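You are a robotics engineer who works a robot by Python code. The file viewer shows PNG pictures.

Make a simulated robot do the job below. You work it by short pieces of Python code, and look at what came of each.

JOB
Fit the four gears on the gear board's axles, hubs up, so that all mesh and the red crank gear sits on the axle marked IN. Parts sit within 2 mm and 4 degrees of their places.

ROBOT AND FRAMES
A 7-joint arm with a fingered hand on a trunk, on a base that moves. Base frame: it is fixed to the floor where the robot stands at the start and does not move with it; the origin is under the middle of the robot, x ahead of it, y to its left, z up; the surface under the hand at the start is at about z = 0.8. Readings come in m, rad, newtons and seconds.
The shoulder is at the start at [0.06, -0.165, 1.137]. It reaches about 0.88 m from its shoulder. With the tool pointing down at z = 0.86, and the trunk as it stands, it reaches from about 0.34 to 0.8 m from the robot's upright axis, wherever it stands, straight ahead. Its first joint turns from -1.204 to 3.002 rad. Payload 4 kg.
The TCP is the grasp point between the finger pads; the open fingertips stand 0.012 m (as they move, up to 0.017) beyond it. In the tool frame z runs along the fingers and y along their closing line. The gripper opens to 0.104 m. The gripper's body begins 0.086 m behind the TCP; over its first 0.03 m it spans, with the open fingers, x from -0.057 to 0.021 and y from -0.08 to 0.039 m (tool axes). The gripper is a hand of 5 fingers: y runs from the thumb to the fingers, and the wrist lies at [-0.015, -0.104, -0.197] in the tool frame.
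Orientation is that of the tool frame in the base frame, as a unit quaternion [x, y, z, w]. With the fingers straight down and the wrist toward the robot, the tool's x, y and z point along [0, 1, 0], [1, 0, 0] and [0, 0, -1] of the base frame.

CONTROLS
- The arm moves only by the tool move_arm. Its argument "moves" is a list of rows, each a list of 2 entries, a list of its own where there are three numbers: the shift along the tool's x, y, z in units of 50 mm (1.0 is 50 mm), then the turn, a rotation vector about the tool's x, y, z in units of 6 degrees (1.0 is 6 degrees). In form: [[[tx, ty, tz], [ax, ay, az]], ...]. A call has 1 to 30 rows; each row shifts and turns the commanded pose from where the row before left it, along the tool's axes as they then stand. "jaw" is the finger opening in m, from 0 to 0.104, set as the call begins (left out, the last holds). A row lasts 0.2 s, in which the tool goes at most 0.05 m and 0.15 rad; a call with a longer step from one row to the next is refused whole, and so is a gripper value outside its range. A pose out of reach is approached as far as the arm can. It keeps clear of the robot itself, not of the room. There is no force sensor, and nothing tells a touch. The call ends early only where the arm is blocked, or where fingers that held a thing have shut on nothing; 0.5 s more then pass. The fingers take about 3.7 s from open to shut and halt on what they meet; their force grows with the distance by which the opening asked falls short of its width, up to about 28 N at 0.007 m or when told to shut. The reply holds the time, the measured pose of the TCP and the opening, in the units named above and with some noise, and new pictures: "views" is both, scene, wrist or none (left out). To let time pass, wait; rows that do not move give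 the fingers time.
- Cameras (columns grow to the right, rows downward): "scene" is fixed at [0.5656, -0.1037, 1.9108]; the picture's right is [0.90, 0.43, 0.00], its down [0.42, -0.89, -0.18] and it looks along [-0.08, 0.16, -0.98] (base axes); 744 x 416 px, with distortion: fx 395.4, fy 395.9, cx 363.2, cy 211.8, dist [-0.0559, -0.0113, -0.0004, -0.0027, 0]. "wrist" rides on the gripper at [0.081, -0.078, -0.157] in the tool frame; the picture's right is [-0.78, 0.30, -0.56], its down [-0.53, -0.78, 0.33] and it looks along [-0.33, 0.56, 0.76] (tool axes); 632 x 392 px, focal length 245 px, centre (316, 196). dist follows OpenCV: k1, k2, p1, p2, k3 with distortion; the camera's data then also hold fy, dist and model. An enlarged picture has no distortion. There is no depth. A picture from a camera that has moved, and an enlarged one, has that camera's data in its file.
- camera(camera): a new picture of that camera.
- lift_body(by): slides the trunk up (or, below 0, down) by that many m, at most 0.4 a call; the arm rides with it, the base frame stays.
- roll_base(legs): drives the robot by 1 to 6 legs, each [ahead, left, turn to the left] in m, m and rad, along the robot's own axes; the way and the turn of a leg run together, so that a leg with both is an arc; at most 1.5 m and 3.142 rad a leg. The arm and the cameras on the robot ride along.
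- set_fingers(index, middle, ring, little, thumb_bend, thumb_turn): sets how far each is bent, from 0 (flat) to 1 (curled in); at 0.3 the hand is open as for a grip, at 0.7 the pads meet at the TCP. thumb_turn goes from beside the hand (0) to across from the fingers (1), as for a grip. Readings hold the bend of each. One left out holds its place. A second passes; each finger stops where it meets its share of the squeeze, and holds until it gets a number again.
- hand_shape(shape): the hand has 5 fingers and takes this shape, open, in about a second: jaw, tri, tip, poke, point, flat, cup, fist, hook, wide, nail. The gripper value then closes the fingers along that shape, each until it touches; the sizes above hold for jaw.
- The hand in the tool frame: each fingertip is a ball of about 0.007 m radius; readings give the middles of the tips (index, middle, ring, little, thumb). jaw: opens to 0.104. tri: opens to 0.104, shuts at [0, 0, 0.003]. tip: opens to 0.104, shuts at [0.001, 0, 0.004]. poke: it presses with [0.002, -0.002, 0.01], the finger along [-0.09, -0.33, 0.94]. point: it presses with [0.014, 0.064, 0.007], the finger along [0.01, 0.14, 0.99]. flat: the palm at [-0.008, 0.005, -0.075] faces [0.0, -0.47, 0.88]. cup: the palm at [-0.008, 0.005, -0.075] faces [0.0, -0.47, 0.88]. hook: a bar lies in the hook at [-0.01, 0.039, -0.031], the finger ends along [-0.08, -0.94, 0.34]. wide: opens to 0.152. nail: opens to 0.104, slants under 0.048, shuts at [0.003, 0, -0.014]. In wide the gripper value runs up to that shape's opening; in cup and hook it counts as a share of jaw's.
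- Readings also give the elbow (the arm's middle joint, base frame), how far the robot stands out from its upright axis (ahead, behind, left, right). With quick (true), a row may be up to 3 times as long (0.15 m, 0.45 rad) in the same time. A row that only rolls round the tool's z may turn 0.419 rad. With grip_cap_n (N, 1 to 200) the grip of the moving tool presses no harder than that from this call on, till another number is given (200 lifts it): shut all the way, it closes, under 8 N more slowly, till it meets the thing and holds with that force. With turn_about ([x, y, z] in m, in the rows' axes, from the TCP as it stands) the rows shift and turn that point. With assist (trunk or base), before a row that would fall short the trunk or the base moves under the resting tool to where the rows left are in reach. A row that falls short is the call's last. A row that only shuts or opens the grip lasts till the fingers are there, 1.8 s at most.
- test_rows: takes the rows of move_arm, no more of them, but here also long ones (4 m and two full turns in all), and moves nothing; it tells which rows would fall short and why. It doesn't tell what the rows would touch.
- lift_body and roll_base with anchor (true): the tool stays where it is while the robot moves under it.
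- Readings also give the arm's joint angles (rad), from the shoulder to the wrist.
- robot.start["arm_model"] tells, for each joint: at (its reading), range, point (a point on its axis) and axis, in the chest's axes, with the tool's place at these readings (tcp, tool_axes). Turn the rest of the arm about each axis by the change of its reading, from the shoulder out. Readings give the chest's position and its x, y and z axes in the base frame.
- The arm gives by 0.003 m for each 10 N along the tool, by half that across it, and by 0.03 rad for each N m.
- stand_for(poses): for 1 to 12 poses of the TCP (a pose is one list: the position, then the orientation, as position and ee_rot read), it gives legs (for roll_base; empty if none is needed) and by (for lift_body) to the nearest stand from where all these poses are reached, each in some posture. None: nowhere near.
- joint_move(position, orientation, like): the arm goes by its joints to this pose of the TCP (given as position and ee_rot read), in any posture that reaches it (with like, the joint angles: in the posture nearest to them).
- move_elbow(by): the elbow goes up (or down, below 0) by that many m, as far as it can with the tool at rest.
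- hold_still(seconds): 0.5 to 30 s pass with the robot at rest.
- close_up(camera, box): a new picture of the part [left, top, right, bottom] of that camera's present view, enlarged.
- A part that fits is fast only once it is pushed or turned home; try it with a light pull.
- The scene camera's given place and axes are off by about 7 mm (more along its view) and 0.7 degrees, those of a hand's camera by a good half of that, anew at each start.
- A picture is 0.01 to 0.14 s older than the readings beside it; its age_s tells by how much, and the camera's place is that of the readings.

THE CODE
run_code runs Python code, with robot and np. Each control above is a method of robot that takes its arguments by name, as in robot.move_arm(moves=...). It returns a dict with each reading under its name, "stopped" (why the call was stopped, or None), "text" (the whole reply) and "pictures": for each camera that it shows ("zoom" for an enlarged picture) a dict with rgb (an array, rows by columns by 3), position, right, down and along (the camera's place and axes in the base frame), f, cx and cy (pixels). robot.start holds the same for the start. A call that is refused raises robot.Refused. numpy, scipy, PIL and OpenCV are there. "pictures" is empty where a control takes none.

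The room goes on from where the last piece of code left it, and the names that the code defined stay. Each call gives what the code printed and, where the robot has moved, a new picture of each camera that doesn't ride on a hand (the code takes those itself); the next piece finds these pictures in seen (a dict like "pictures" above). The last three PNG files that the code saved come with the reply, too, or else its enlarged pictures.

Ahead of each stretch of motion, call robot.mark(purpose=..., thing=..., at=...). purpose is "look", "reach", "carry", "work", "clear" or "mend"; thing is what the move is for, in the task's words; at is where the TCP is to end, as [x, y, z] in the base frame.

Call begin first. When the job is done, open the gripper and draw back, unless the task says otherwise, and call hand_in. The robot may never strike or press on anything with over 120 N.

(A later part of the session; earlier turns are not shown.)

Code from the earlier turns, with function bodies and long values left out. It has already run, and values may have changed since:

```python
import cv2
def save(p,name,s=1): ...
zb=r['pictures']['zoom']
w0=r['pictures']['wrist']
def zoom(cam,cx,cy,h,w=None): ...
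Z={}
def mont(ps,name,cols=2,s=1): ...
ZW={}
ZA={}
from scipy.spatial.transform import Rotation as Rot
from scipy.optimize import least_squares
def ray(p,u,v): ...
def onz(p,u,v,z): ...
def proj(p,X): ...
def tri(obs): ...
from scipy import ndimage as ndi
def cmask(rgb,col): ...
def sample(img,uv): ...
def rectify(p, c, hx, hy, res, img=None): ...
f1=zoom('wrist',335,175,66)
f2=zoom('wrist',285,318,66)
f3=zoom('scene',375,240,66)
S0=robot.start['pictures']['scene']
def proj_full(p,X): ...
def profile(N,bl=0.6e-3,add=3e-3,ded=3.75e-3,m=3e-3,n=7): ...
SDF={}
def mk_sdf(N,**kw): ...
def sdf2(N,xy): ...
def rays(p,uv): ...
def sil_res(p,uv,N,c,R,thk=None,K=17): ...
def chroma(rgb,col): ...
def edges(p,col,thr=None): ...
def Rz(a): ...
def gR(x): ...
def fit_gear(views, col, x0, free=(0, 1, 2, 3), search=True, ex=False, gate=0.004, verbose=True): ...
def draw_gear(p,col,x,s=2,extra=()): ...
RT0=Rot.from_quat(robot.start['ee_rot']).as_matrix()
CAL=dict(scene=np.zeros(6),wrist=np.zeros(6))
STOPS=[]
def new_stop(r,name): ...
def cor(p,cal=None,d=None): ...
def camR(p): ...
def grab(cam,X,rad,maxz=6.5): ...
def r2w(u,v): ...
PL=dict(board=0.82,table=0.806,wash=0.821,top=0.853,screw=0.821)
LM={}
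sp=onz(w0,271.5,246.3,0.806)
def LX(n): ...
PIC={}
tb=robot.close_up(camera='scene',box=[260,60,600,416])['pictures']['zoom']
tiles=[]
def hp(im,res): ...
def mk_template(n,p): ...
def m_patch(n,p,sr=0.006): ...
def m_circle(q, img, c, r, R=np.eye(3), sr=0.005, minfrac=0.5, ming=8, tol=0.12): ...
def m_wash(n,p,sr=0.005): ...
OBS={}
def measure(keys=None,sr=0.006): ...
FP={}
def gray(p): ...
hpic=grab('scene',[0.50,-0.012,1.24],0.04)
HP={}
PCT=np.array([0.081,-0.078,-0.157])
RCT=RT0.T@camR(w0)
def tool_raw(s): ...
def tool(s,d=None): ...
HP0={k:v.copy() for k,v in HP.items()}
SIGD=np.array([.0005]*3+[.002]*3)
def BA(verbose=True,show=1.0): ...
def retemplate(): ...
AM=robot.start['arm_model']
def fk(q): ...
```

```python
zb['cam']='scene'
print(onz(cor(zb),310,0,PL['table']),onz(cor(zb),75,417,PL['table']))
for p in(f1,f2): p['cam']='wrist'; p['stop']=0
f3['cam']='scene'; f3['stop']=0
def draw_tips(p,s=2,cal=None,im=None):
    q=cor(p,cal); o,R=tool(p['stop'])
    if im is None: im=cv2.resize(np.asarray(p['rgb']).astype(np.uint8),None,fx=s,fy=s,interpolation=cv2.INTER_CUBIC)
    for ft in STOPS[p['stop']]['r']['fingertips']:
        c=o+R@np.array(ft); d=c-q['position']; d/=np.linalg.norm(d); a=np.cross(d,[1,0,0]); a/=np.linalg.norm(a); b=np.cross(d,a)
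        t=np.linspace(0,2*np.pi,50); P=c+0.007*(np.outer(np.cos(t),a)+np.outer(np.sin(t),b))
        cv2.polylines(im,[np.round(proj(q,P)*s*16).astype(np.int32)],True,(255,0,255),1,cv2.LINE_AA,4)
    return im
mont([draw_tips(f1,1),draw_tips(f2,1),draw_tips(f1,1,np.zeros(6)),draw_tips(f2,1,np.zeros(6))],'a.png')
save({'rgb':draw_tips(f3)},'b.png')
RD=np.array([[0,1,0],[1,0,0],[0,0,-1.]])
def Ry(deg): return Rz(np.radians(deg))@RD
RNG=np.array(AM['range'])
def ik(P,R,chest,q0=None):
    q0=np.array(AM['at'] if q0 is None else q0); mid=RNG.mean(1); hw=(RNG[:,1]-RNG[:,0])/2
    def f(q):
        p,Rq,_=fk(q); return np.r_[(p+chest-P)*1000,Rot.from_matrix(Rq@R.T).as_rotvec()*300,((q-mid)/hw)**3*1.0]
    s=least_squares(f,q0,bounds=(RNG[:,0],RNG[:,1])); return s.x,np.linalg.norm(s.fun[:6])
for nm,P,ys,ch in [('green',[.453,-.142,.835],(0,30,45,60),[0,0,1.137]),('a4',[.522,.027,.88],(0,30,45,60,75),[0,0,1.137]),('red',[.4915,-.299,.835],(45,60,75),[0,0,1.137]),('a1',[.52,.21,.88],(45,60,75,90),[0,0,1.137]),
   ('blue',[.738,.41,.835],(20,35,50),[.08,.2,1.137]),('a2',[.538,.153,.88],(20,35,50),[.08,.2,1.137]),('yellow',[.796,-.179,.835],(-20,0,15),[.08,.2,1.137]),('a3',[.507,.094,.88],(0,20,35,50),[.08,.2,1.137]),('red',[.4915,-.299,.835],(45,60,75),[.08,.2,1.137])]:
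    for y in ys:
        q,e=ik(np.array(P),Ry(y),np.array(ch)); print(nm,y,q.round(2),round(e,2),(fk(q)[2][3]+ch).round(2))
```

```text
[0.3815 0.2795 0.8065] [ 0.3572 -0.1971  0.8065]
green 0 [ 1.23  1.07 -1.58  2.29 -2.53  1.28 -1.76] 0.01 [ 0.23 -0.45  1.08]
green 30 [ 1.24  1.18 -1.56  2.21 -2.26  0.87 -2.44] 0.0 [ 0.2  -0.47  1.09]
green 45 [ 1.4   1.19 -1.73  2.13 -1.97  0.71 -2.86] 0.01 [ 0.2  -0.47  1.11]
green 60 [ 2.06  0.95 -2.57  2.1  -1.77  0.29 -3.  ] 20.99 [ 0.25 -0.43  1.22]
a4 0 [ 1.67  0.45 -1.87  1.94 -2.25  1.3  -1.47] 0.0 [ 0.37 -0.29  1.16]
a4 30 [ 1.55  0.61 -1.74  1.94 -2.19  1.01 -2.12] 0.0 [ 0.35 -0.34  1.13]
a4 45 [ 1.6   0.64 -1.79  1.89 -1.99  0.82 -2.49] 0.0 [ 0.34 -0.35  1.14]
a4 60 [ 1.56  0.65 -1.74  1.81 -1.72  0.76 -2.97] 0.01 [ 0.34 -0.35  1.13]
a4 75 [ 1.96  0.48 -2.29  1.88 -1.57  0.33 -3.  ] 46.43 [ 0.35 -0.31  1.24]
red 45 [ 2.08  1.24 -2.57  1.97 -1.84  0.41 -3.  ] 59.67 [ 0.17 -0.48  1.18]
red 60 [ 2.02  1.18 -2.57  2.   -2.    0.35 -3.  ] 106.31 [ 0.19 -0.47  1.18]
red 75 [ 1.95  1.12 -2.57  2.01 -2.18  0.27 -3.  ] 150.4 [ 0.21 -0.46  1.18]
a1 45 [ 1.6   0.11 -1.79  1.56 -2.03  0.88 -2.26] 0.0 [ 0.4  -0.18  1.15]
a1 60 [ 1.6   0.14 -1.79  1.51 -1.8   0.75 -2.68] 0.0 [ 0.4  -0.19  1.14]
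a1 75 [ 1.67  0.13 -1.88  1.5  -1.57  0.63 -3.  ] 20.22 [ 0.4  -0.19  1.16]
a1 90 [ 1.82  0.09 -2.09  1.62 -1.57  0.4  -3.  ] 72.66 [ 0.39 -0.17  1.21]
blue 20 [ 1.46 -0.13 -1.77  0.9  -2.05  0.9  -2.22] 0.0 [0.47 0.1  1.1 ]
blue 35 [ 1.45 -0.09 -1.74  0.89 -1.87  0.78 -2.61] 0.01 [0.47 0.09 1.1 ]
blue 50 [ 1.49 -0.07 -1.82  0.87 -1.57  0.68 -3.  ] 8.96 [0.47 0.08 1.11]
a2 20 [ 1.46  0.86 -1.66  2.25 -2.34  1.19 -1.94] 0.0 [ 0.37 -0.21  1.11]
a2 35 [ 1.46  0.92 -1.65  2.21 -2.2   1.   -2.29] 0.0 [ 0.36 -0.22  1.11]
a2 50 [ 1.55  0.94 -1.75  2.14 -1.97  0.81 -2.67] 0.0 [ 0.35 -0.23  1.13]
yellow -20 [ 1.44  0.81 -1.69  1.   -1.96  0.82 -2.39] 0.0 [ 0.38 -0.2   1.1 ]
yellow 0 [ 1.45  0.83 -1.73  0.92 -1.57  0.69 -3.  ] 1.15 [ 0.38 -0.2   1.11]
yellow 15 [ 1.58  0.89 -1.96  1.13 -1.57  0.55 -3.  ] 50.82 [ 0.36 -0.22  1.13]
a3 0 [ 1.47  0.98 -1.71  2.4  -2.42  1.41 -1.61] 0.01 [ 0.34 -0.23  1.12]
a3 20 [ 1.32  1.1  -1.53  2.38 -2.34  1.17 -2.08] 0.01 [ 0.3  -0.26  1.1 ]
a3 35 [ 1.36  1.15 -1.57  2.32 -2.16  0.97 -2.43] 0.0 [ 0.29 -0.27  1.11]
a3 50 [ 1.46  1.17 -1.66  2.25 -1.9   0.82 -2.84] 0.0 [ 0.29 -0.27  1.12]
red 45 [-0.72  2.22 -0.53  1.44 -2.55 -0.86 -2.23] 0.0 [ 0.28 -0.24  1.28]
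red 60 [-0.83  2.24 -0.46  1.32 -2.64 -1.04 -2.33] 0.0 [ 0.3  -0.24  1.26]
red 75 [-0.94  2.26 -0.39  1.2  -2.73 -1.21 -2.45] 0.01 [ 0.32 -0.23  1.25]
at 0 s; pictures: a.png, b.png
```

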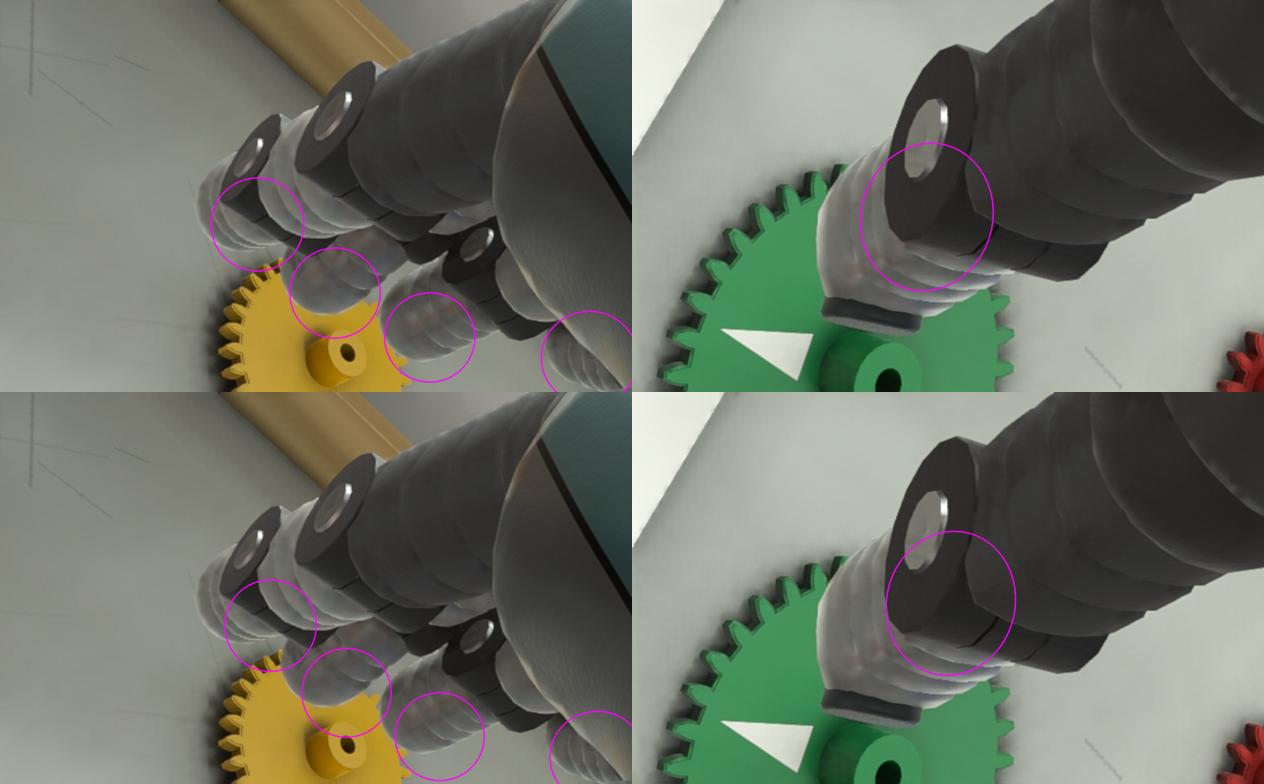

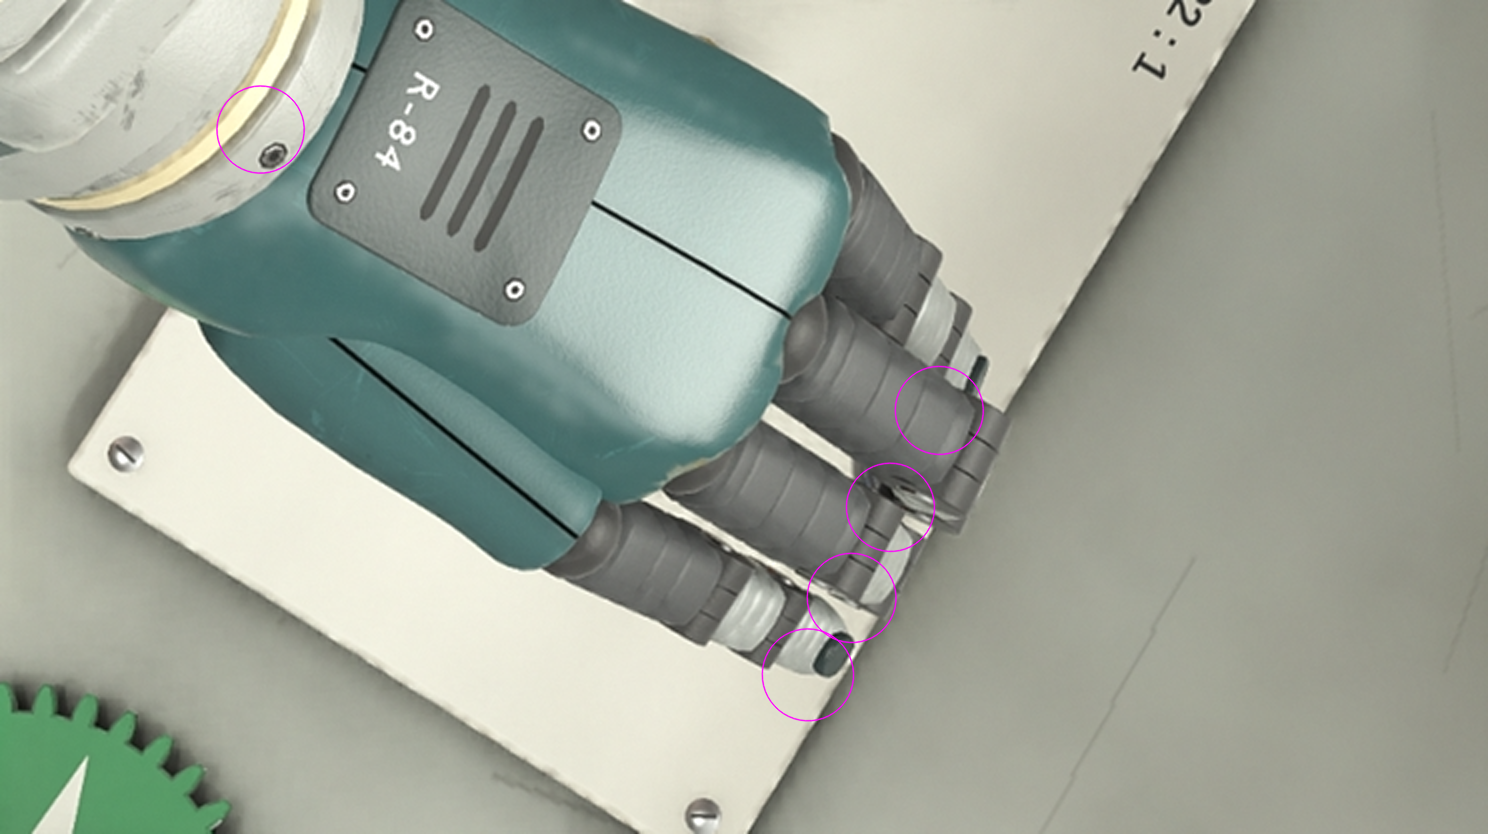

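```python
p=robot.close_up(camera='scene',box=[150,90,400,300])['pictures']['zoom']; p['cam']='scene'
ims=[]
for z in(0.25,):
    im=rectify(cor(p),[0.1,0.1,z],0.45,0.55,0.001).copy()
    for x in np.arange(-0.3,0.56,0.1): cv2.line(im,(0,int((0.55-x)*1000)),(1100,int((0.55-x)*1000)),(255,255,0) if abs(x)>1e-6 else (255,0,0),1)
    for y in np.arange(-0.4,0.66,0.1): cv2.line(im,(int((0.65-y)*1000),0),(int((0.65-y)*1000),900),(255,255,0) if abs(y)>1e-6 else (255,0,0),1)
    ims.append(im)
mont(ims,'a.png',1)
p2=robot.close_up(camera='wrist',box=[0,280,200,392])['pictures']['zoom']; save(p2,'b.png',2)
for z in(0.15,0.25,0.35): print(z,onz(cor(w0),75,380,z),onz(cor(w0),130,391,z),onz(cor(w0),35,390,z))
FT={}
def add_tip(p,i,uv,sig=25):
    nm='f%d_%d'%(p['stop'],i); HP[nm]=np.array(STOPS[p['stop']]['r']['fingertips'][i],float); HP0[nm]=HP[nm].copy(); OBS[(p['stop'],p['cam'],nm)]=(p,np.array(uv,float),sig)
import inspect
```

```text
Traceback (most recent call last):
  File "code13", line 11, in <module>
    for z in(0.15,0.25,0.35): print(z,onz(cor(w0),75,380,z),onz(cor(w0),130,391,z),onz(cor(w0),35,390,z))
                                          ~~~^^^^
  File "code9", line 11, in cor
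    cal=CAL[p['cam']] if cal is None else cal
            ~^^^^^^^
KeyError: 'cam'
at 0 s; pictures: a.png, b.png
```

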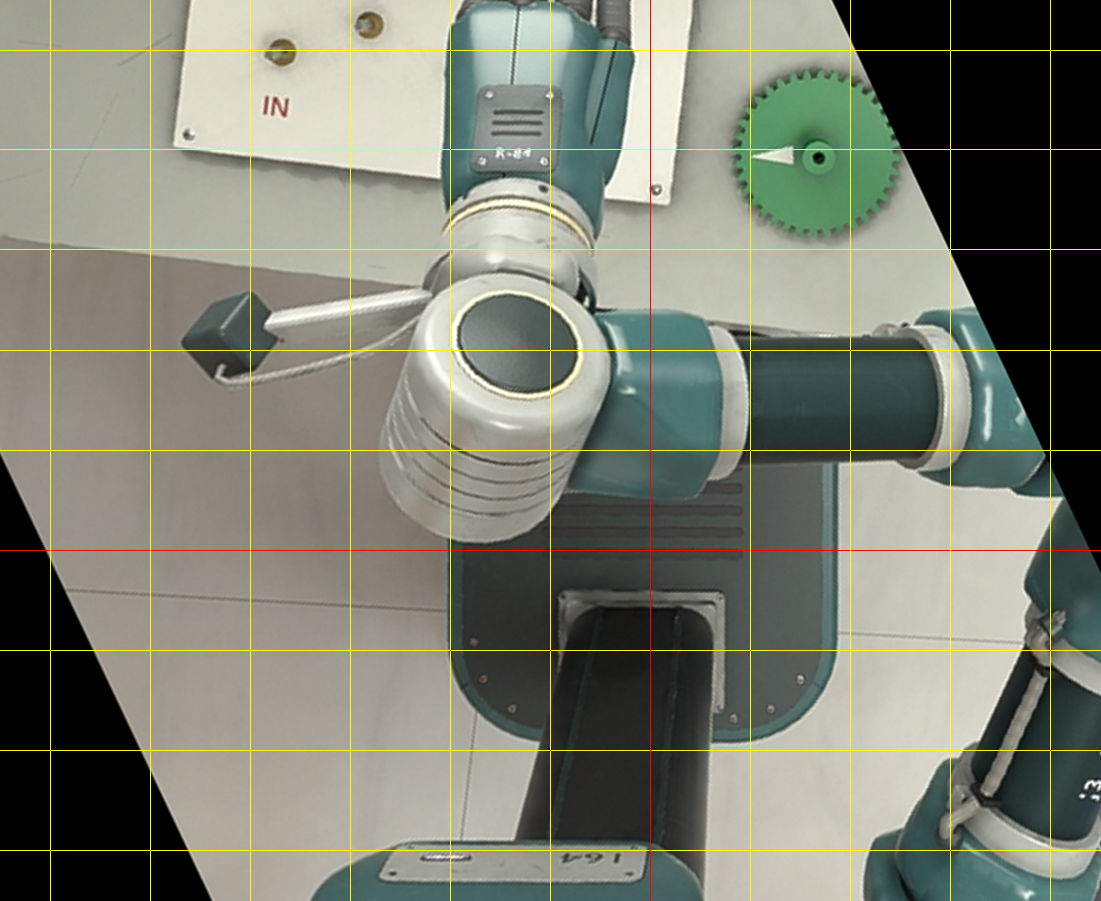

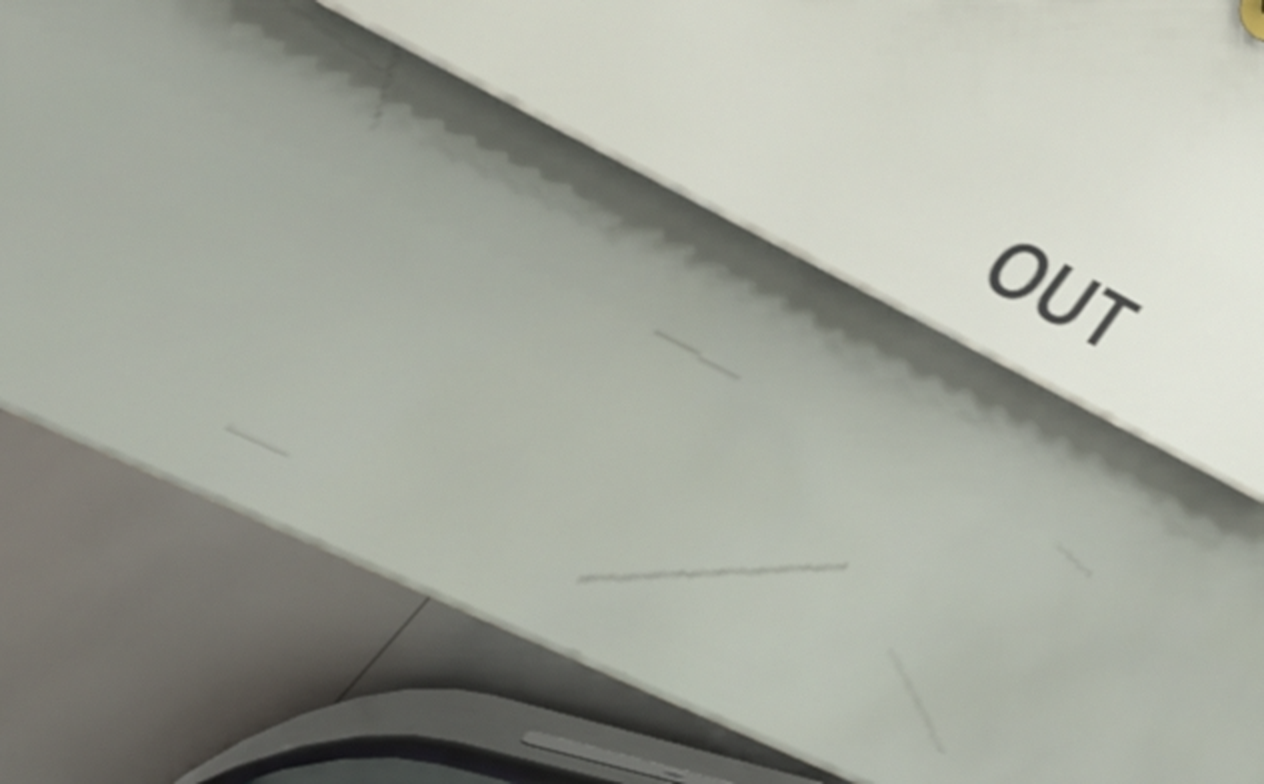

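```python
from scipy.interpolate import BSpline
from scipy.spatial.transform import Slerp
CMD=[np.array(robot.start['position'],float),RT0.copy()]
def path_rows(P1,R1,via=(),step=0.04,astep=0.11,n=None,rot_span=(0,1),start=None):
    P0,R0=start or CMD; C=np.array([P0,*via,P1],float); k=min(3,len(C)-1)
    t=np.r_[[0]*k,np.linspace(0,1,len(C)-k+1),[1]*k]; u=np.linspace(0,1,400); Q=BSpline(t,C,k)(u)
    s=np.r_[0,np.cumsum(np.linalg.norm(np.diff(Q,axis=0),axis=1))]+u*1e-9; L=s[-1]; rv=Rot.from_matrix(R0.T@R1).as_rotvec()
    def build(n):
        v=np.minimum(1,np.minimum(np.arange(n)+0.8,n-np.arange(n)-0.4)/2.6); f=np.cumsum(v)/v.sum()
        rows=[];poses=[];p,R=P0,R0
        for a in f:
            q=np.array([np.interp(a*L,s,Q[:,i]) for i in range(3)]); b=np.clip((a-rot_span[0])/(rot_span[1]-rot_span[0]),0,1); Rn=R0@Rot.from_rotvec(rv*b).as_matrix()
            rows.append([(R.T@(q-p)/0.05).tolist(),(Rot.from_matrix(R.T@Rn).as_rotvec()/np.radians(6)).tolist()]); p,R=q,Rn; poses.append((q,Rn))
        return rows,poses
    if n: return build(n)
    for n in range(1,31):
        rows,poses=build(n)
        if max(np.linalg.norm(r[0]) for r in rows)*0.05<=step and max(np.linalg.norm(r[1]) for r in rows)*np.radians(6)<=astep: break
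    return rows,poses
LAST=None
def do(rows,end,**kw):
    global LAST
    r=robot.move_arm(moves=rows,**kw); CMD[0],CMD[1]=np.array(end[0],float),end[1].copy(); LAST=r
    print('t',r['t'],'rows',len(rows),'stopped',r['stopped'],'pos',r['position'],'err mm',((np.array(r['position'])-CMD[0])*1e3).round(1),'rot err deg',np.degrees(Rot.from_matrix(Rot.from_quat(r['ee_rot']).as_matrix()@CMD[1].T).as_rotvec()).round(2),'open',r['opening'],'q',r['joint angles'])
    return r
def go(P1,R1,via=(),step=0.04,astep=0.11,n=None,rot_span=(0,1),**kw):
    rows,poses=path_rows(np.array(P1,float),R1,via,step,astep,n,rot_span); return do(rows,poses[-1],**kw)
P1=np.array([0.453,-0.142,0.875]); R1=Ry(30)
rows,_=path_rows(P1,R1,[[0.455,-0.138,0.99]],rot_span=(0,0.9)); print(robot.test_rows(moves=rows)['text'])
robot.mark(purpose='reach',thing='green gear',at=[0.453,-0.142,0.835])
r=robot.hand_shape(shape='tri'); print(r['text'])
r=go(P1,R1,[[0.455,-0.138,0.99]],rot_span=(0,0.9),jaw=0.055); print(r['text'])
w=new_stop(r,'over green'); save(w,'a.png',2)
```

```text
every row is in reach
fingertips at the last pose, as now bent (base frame): [[0.499, -0.108, 0.872], [0.508, -0.122, 0.871], [0.517, -0.137, 0.875], [0.522, -0.151, 0.894], [0.4, -0.172, 0.873]]
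t: 0.9
position: [0.5224, 0.006, 1.1267]
ee_rot: [0.707, 0.707, 0.0, -0.001]
opening: 0.1022
shape: tri
bend: [0.31, 0.3, 0.92, 0.92, 0.3, 0.97]
fingertips: [[0.0081, 0.0583, 0.0026], [-0.0091, 0.0586, 0.0036], [-0.0256, -0.0083, -0.0505], [-0.0356, -0.0104, -0.0555], [0.0003, -0.0585, 0.0015]]
joint angles: [1.712, 0.447, -1.15, 1.847, -1.972, 1.852, -1.897]
elbow: [0.3731, -0.2963, 1.1888]
trunk travel left (down, up): [-0.632, 0.278]
robot x, y, heading: [-0.0018, -0.0009, -0.003]
stands out: [0.598, 0.24, 0.24, 0.369]
chest position: [0.003, -0.0025, 1.1374]
chest axes: [[1.0, 0.0, -0.0028], [0.0, 1.0, 0.0017], [0.0028, -0.0017, 1.0]]
t 4.2 rows 10 stopped None pos [0.4515, -0.1424, 0.8747] err mm [-1.5 -0.4 -0.3] rot err deg [ 0.26 -0.02 -0.26] open 0.0545 q [1.127, 1.19, -1.306, 2.271, -2.161, 1.018, -2.492]
t: 4.2
position: [0.4515, -0.1424, 0.8747]
ee_rot: [0.502, 0.865, 0.002, -0.001]
opening: 0.0545
shape: tri
bend: [0.49, 0.49, 0.95, 0.96, 0.49, 1.0]
fingertips: [[0.0094, 0.0341, 0.0039], [-0.0088, 0.0338, 0.0041], [-0.0252, -0.0075, -0.0556], [-0.0361, -0.0079, -0.0621], [0.0005, -0.0353, 0.0034]]
joint angles: [1.127, 1.19, -1.306, 2.271, -2.161, 1.018, -2.492]
elbow: [0.1963, -0.4752, 1.0787]
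joints allow a turn about the tool's z of: [5.76, -0.175]
trunk travel left (down, up): [-0.632, 0.278]
robot x, y, heading: [-0.0018, -0.0009, -0.003]
stands out: [0.519, 0.24, 0.24, 0.546]
chest position: [0.0031, -0.0036, 1.1361]
chest axes: [[1.0, 0.0, -0.0019], [0.0, 1.0, 0.003], [0.0019, -0.003, 1.0]]
at 4 s; pictures: scene, a.png
```

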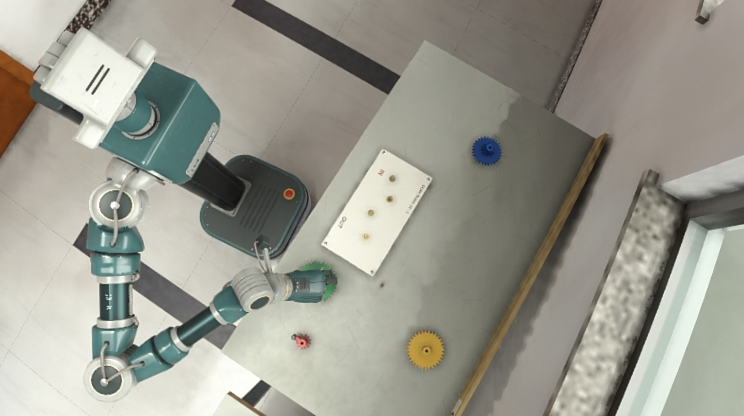

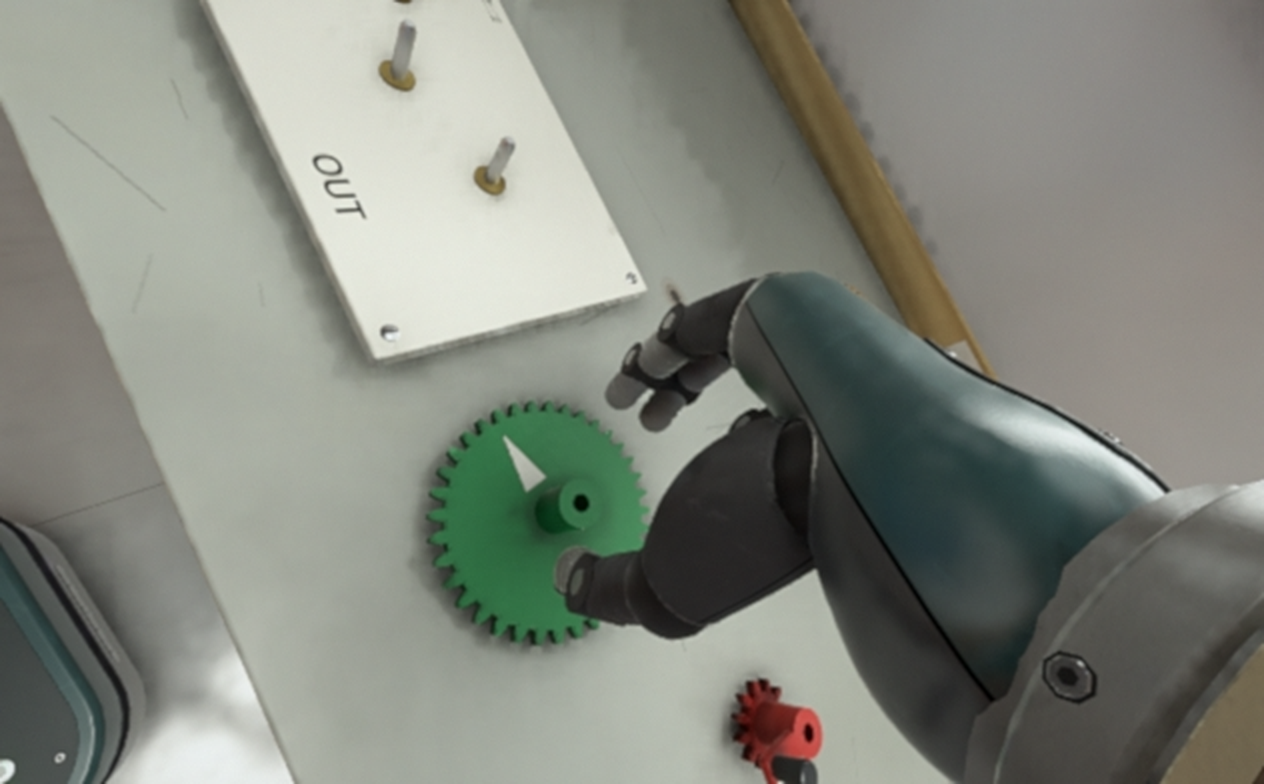

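```python
w0['cam']='wrist'; w0['stop']=0
ONTABLE={'blue','green','red','yellow'}; COVERED=set()
def m_top(n,p):
    X=np.r_[LM['a'+n[1]]['xy'],PL['top']]; best=None
    for sg in(1,-1):
        o=m_circle(cor(p),gray(p)*sg,X,0.0022,sr=0.0008,ming=5,minfrac=0.6,tol=0.1)
        if o and abs(o[1]-0.0022)<0.00015 and (best is None or o[2]>best[2]): best=o
    return best
def hand_screws(s,show=False):
    o,R=tool(s); p=grab('scene',o+R@np.mean([HP['h%d'%i] for i in range(4)],0),0.04); PIC[(s,'scene','hand')]=p
    if p is None: return
    g=gray(p); D=cv2.GaussianBlur(g,(0,0),2.6)-cv2.GaussianBlur(g,(0,0),1.1)
    uv=proj(cor(p),np.array([o+R@HP['h%d'%i] for i in range(4)]))
    sr=14 if s<3 else 5
    O=np.array([(a,b) for a in np.arange(-sr,sr+.1,.5) for b in np.arange(-sr,sr+.1,.5)]); Dm=ndi.maximum_filter(D,5 if s<3 else 3)
    sc=np.minimum.reduce([sample(Dm,uv[i]+O) for i in range(4)]); uv=uv+O[sc>=sc.max()-1e-6].mean(0)
    O=np.array([(a,b) for a in np.arange(-2.5,2.6,.1) for b in np.arange(-2.5,2.6,.1)]); out=[]
    for i in range(4):
        Q=uv[i]+O; v=ndi.map_coordinates(D,[Q[:,1]-.5,Q[:,0]-.5],order=3); out.append((Q[v.argmax()].round(1),round(float(v.max()),1)))
        if v.max()>10: OBS[(s,'scene','h%d'%i)]=(p,Q[v.argmax()],2.0)
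    if show: print(out)
def survey(scene=False,verbose=True):
    s=len(STOPS)-1; ks=[]
    for n in LM:
        if n in COVERED: continue
        for cam in(('scene','wrist') if scene else ('wrist',)):
            if cam=='scene' and any(k[1:]==(cam,n) for k in OBS): continue
            if cam=='wrist' and np.linalg.norm(LX(n)-STOPS[s]['w']['position'])>2.1*(STOPS[s]['w']['position'][2]-0.81): continue
            PIC[(s,cam,n)]=grab(cam,LX(n)+([0,0,0.012] if n[0]=='a' else 0),max(LM[n].get('h',[.016]))*1.2+0.006); ks.append((s,cam,n))
    def bores(sr):
        for n in ONTABLE:
            k=(s,'wrist','hub_'+n)
            if k not in PIC: PIC[k]=grab('wrist',FP['hub_'+n],0.02)
            p=PIC[k]
            if p is None: continue
            o=m_circle(cor(p),-gray(p),FP['hub_'+n],0.00415,sr=sr,minfrac=0.7)
            if o and abs(o[1]-0.00415)<0.0003: OBS[k]=(p,o[0],1.0)
    measure(ks,0.007); bores(0.006); BA(False); measure(ks,0.003); bores(0.001)
    for k in ks:
        if k[2][0]=='a' and PIC[k] is not None:
            o=m_top('t'+k[2][1],PIC[k])
            if o: OBS[(s,k[1],'t'+k[2][1])]=(PIC[k],o[0],1.0)
    hand_screws(s,s<3)
    print([k[1][0]+':'+k[2] for k in OBS if k[0]==s]); BA(verbose)
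    o,R=tool(s); print('tool',o,'reading',STOPS[s]['pos'],'cam in tool',(STOPS[s]['w']['position']-STOPS[s]['pos'])@STOPS[s]['R'],'tool rot vs cmd',np.degrees(Rot.from_matrix(R@CMD[1].T).as_rotvec()).round(2))
survey(True)
o,R=tool(1); tp1=grab('wrist',o,0.045); gp=grab('wrist',FP['hub_green']-[0,0,.026],0.062)
save({'rgb':draw_tips(tp1)},'a.png'); save(gp,'b.png',2); save(PIC[(1,'scene','hand')],'c.png')
```

```text
[(array([331.6, 173.9]), 20.5), (array([410.2, 168.7]), 15.5), (array([410.1, 234.7]), 18.4), (array([331.9, 248.1]), 15.8)]
['s:OUT', 'w:OUT', 's:a3', 'w:a3', 's:a4', 'w:a4', 'w:hub_red', 'w:hub_green', 's:t4', 's:h0', 's:h1', 's:h2', 's:h3']
n 68 median mm 0.035, sig 0.50 bad [((1, 'scene', 'h2'), 1.25)]
scene [ 4.08 -4.63 -1.37 -2.85  7.1   1.73] sd [1.65 1.74 3.51 0.89 1.29 3.52]
wrist [4.97 0.97 7.72 1.74 2.58 0.74] sd [2.1  1.84 2.61 2.27 1.86 2.86]
stop 0 start [-0.2  -0.33  0.19  1.98  1.7  -0.42]
stop 1 over green [ 0.18  0.27 -0.2  -0.51 -2.68  0.42]
{'board': (0.8165, 0.0032), 'table': (0.8043, 0.0032), 'wash': (0.8166, 0.0032), 'top': (0.8476, 0.0032)}
[[0.52465, 0.2064], [0.54254, 0.14875], [0.51056, 0.09051], [0.52638, 0.02303]] [60.3563 66.4444 69.3148]
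{'hub_blue': array([0.7427, 0.4061, 0.8385]), 'hub_green': array([ 0.4567, -0.1464,  0.838 ]), 'hub_red': array([ 0.495 , -0.3043,  0.8379]), 'hub_yellow': array([ 0.8003, -0.1839,  0.8381])}
tool [ 0.4526 -0.1421  0.8742] reading [ 0.4515 -0.1424  0.8747] cam in tool [ 0.0803 -0.0773 -0.1568] tool rot vs cmd [ 0.35 -0.16 -0.29]
at 4 s; pictures: a.png, b.png, c.png
```

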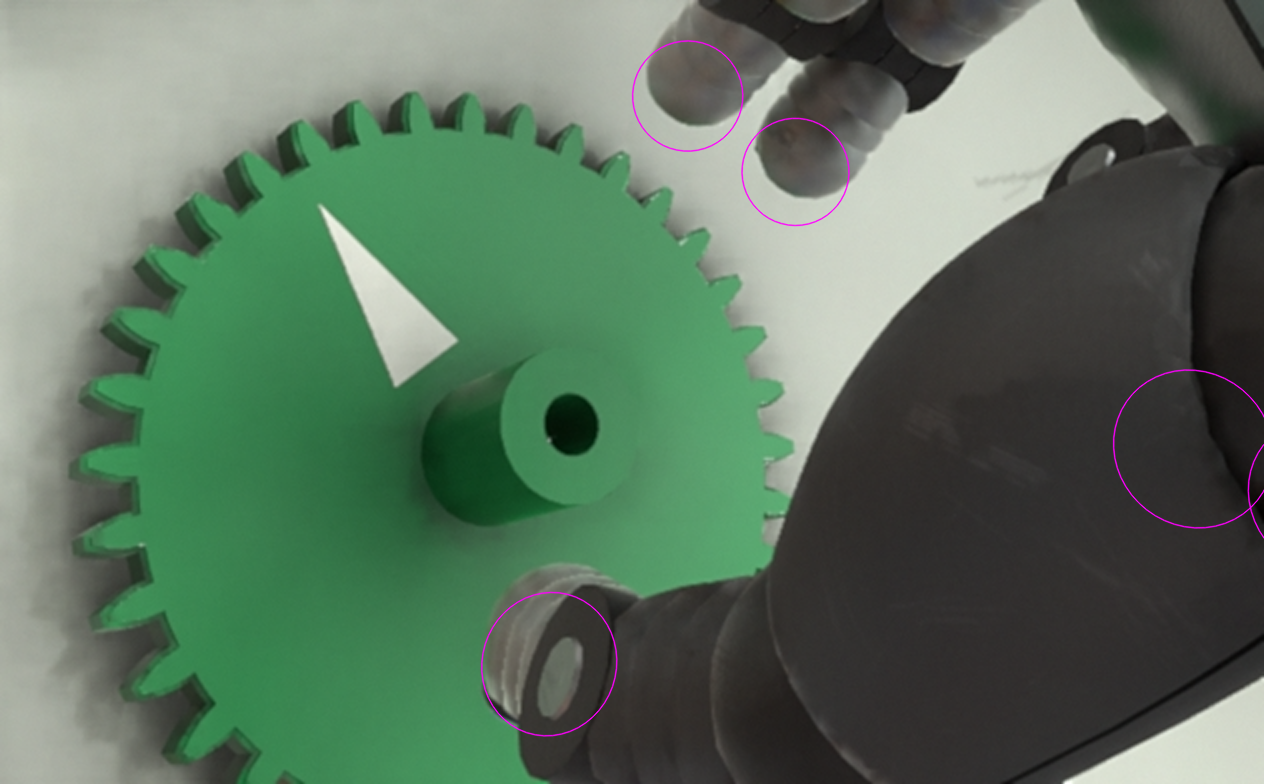

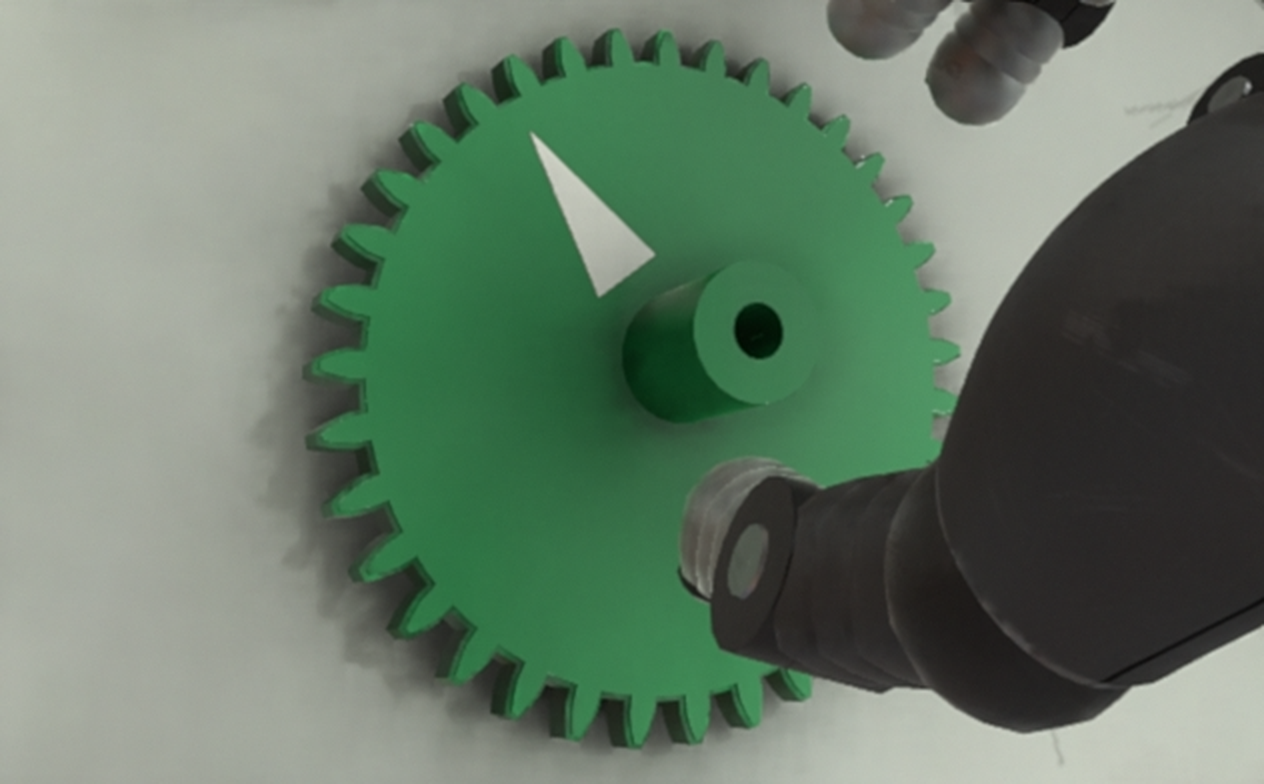

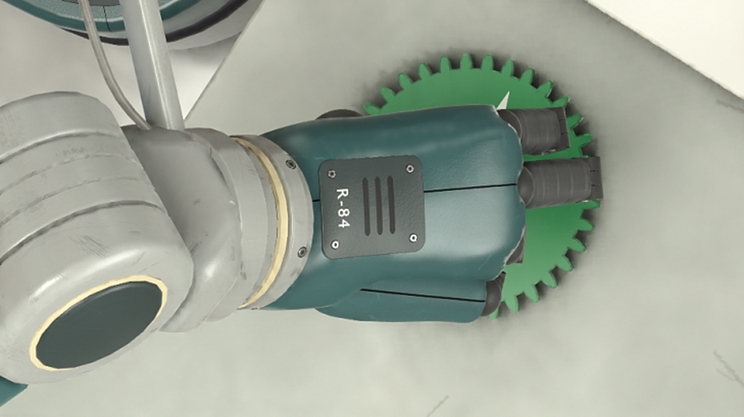

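```python
SIGD=np.array([.0008]*3+[.003]*3); HPS={}
def add_tip(p,i,uv,sig=0.0008):
    nm='f%d_%d'%(p['stop'],i); HP[nm]=np.array(STOPS[p['stop']]['r']['fingertips'][i],float); HP0[nm]=HP[nm].copy(); HPS[nm]=sig; OBS[(p['stop'],p['cam'],nm)]=(p,np.array(uv,float),4)
def BA(verbose=True,iters=6):
    keys=[('cal','scene'),('cal','wrist')]+[('st',i) for i in range(len(STOPS))]+[('lm',n) for n in LM]+[('pl',n) for n in('board','table','wash','top')]+[('fp',n) for n in FP]+[('hp',n) for n in HP]
    get=lambda k:np.atleast_1d({'cal':lambda:CAL[k[1]],'st':lambda:STOPS[k[1]]['d'],'lm':lambda:LM[k[1]]['xy'],'pl':lambda:PL[k[1]],'fp':lambda:FP[k[1]],'hp':lambda:HP[k[1]]}[k[0]]())
    idx={};n=0
    for k in keys: idx[k]=np.arange(n,n+len(get(k))); n+=len(get(k))
    x=np.concatenate([get(k) for k in keys]).astype(float)
    blocks=[]
    for k,(p,uv,sg) in OBS.items():
        s,cam,nm=k[:3]; deps=[('cal',cam),('st',s)]
        if nm in LM: deps+=[('lm',nm),('pl',LM[nm]['pl'])]; X=lambda v,s=s:np.r_[v[2],v[3]]
        elif nm in FP: deps+=[('fp',nm)]; X=lambda v,s=s:v[2]
        elif nm in HP:
            deps+=[('hp',nm)]
            def X(v,s=s):
                o,R=tool(s,v[1]); return o+R@v[2]
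        else: deps+=[('lm','a'+nm[1]),('pl','top')]; X=lambda v,s=s:np.r_[v[2],v[3]]
        v=[x[idx[d]] for d in deps]; q=cor(p,v[0],v[1]); dep=(X(v)-q['position'])@q['along']; mm=dep/p['f']*1000
        sig=sg*np.hypot(0.12,0.04/mm)
        blocks.append((k,deps,lambda v,p=p,uv=uv,X=X,sig=sig:(proj(cor(p,v[0],v[1]),X(v))[0]-uv)/sig,sig*mm))
    blocks.append((None,[('cal','scene')],lambda v:v[0]/np.array([.005,.005,.008,.008,.008,.008]),0))
    blocks.append((None,[('cal','wrist')],lambda v:v[0]/np.array([.0035,.0035,.006,.0045,.0045,.0045]),0))
    for i in range(len(STOPS)): blocks.append((None,[('st',i)],lambda v,i=i:v[0]/STOPS[i].get('sig',SIGD),0))
    for nm in HP: blocks.append((None,[('hp',nm)],lambda v,nm=nm:(v[0]-HP0[nm])/HPS.get(nm,0.05),0))
    for i,dd in enumerate([.060,.066,.069]): blocks.append((None,[('lm','a%d'%(i+1)),('lm','a%d'%(i+2))],lambda v,dd=dd:np.array([(np.linalg.norm(v[0]-v[1])-dd)/0.001]),0))
    for it in range(iters):
        H=np.eye(n)*1.0; g=np.zeros(n); rs=[]
        for k,deps,f,sc in blocks:
            v=[x[idx[d]].copy() for d in deps]; r=f(v); J=[]
            for a in range(len(v)):
                for b in range(len(v[a])):
                    v[a][b]+=1e-6; J.append((f(v)-r)/1e-6); v[a][b]-=1e-6
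            J=np.array(J).T; I=np.concatenate([idx[d] for d in deps]); w=1.0
            if k is not None:
                w=1/(1+(r@r)/([1e4,400,25,9,9,9][it] if k[0]==len(STOPS)-1 else 9)); rs.append((k,np.linalg.norm(r)*sc,np.linalg.norm(r)))
            H[np.ix_(I,I)]+=w*J.T@J; g[I]+=w*J.T@r
        x-=np.linalg.solve(H,g)
    sd=np.sqrt(np.diag(np.linalg.inv(H)))
    for k in keys:
        v=x[idx[k]].copy()
        if k[0]=='cal': CAL[k[1]]=v
        elif k[0]=='st': STOPS[k[1]]['d']=v
        elif k[0]=='lm': LM[k[1]]['xy']=v
        elif k[0]=='pl': PL[k[1]]=float(v[0])
        elif k[0]=='fp': FP[k[1]]=v
        else: HP[k[1]]=v
    if verbose:
        print('n',len(rs),'median mm %.3f, sig %.2f'%(np.median([r[1] for r in rs]),np.median([r[2] for r in rs])),'bad',[(r[0],round(float(r[1]),2)) for r in rs if r[2]>3.5])
        for c in CAL: print(c,(CAL[c]*1e3).round(2),'sd',(sd[idx[('cal',c)]]*1e3).round(2))
        for i in range(max(0,len(STOPS)-3),len(STOPS)): print('stop',i,STOPS[i]['name'],(STOPS[i]['d']*1e3).round(2))
        print({k:(round(PL[k],4),round(float(sd[idx[('pl',k)]][0]),4)) for k in('board','table','wash','top')})
        A=np.array([LM['a%d'%i]['xy'] for i in(1,2,3,4)]); print(A.round(5).tolist(),np.linalg.norm(np.diff(A,axis=0),axis=1)*1e3); print(FP)
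add_tip(tp1,0,(697/2,76/2)); add_tip(tp1,1,(808/2,146/2)); add_tip(tp1,4,(555/2,636/2),0.0012)
add_tip(f1,1,(325,271),0.001); add_tip(f1,2,(423,318),0.001); add_tip(f1,0,(241,207),0.001); add_tip(f2,4,(252,238),0.0015)
OBS.pop((1,'scene','h2'))
# more scratches near the board's front edge, now uncovered
for i,(u,v,hx,hy) in enumerate([(108/2,163/2,.016,.028),(143/2,284/2,.018,.018),(180/2,99/2,.007,.014)]):
    n='s%d'%(15+i); LM[n]=dict(xy=onz(cor(STOPS[1]['w']),u,v,PL['table'])[:2],pl='table',kind='patch',h=(hx,hy),res=0.0003,sig=2.5)
    for cam in('scene','wrist'): PIC[(1,cam,n)]=grab(cam,LX(n),0.04)
    mk_template(n,PIC[(1,'wrist',n)])
retemplate(); measure(sr=0.003); BA(); print([k[1][0]+':'+k[2] for k in OBS if k[0]==1]); print(tool(1)[0], HP)
e=edges(gp,'green'); c=FP['hub_green']-[0,0,0.026]
x=fit_gear([(cor(gp),e)],'green',np.r_[c,np.radians(7.4)],free=(3,6))
def fold(p,e,x,z,N):
    o,d=rays(p,e); o=(o-x[:3])@gR(x); d=d@gR(x); xy=o[:2]+((z-o[2])/d[:,2])[:,None]*d[:,:2]
    a=np.arctan2(xy[:,1],xy[:,0]); a=(a+np.pi/N)%(2*np.pi/N)-np.pi/N; r=np.hypot(*xy.T); return r*np.sin(a),r*np.cos(a)-N*1.5e-3
def plotfold(items,N):
    im=np.full((600,700,3),255,np.uint8); T=lambda a,b:(int(350+a*6e4),int(260-b*6e4))
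    for k in range(-5,6): cv2.line(im,T(k*1e-3,-1e-2),T(k*1e-3,1e-2),(220,220,220)); cv2.line(im,T(-1e-2,k*1e-3),T(1e-2,k*1e-3),(220,220,220) if k else (0,0,0))
    P=SDF[N][3]; cv2.polylines(im,[np.array([T(b,a-N*1.5e-3) for a,b in P])],True,(255,0,255))
    for (A,B),col in items:
        for a,b in zip(A,B): cv2.circle(im,T(a,b),1,col,-1)
    return im
es=edges(Z['green'],'green'); xs=fit_gear([(cor(Z['green']),es)],'green',np.r_[c,np.radians(7.4)],free=(3,6))
mont([plotfold([(fold(cor(gp),e,x,-0.0004,36),(0,0,255))],36),plotfold([(fold(cor(Z['green']),es,xs,-0.0004,36),(255,0,0))],36)],'a.png')
im=draw_gear(cor(gp),'green',x,2,[(0.0105,0),(0.0105,0.026)])
for u,v in e: im[int(v*2),int(u*2)]=(255,255,0)
save({'rgb':im},'b.png')
```

```text
n 80 median mm 0.038, sig 0.49 bad []
scene [ 2.12 -2.95  2.43 -3.16  7.44 -0.06] sd [1.4  1.47 3.   0.89 1.23 3.49]
wrist [ 4.07  4.01 10.72  1.67  0.97 -0.2 ] sd [0.57 0.66 1.75 2.52 2.17 2.88]
stop 0 start [ 0.14 -0.48  0.14  1.51  0.49  0.1 ]
stop 1 over green [-0.16  0.38 -0.13 -0.26 -2.    0.71]
{'board': (0.8127, 0.0016), 'table': (0.8003, 0.0017), 'wash': (0.8127, 0.0016), 'top': (0.8437, 0.0016)}
[[0.52355, 0.20458], [0.54155, 0.14697], [0.50968, 0.08869], [0.52559, 0.02123]] [60.3557 66.4274 69.3187]
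{'hub_blue': array([0.7412, 0.4047, 0.8347]), 'hub_green': array([ 0.4562, -0.1482,  0.8341]), 'hub_red': array([ 0.4948, -0.3061,  0.8339]), 'hub_yellow': array([ 0.7999, -0.1852,  0.834 ])}
['s:OUT', 'w:OUT', 's:a3', 'w:a3', 's:a4', 'w:a4', 'w:hub_red', 'w:hub_green', 's:t4', 's:h0', 's:h1', 's:h3', 'w:f1_0', 'w:f1_1', 'w:f1_4', 's:s15', 'w:s15', 's:s16', 'w:s16', 's:s17', 'w:s17']
[ 0.4522 -0.142   0.8743] {'h0': array([-0.0008, -0.0246, -0.1308]), 'h1': array([-0.0008,  0.0003, -0.1127]), 'h2': array([-0.0258,  0.0005, -0.118 ]), 'h3': array([-0.0262, -0.0236, -0.1412]), 'f1_0': array([0.009 , 0.0337, 0.004 ]), 'f1_1': array([-0.0089,  0.0342,  0.0038]), 'f1_4': array([ 0.0009, -0.0347,  0.0034]), 'f0_1': array([-0.0112,  0.0589,  0.0042]), 'f0_2': array([-0.0274,  0.0591, -0.0001]), 'f0_0': array([0.0058, 0.0585, 0.0033]), 'f0_4': array([ 0.0009, -0.0598,  0.0019])}
green c [ 0.4562 -0.1482  0.8082] th 7.27 tilt 0.00 0.00 off -0.360 thk 8.00 | rms 0.246 n 1025/1693
green c [ 0.4562 -0.1482  0.8082] th 7.37 tilt 0.00 0.00 off -0.377 thk 8.00 | rms 0.173 n 1580/1615
at 4 s; pictures: a.png, b.png
```

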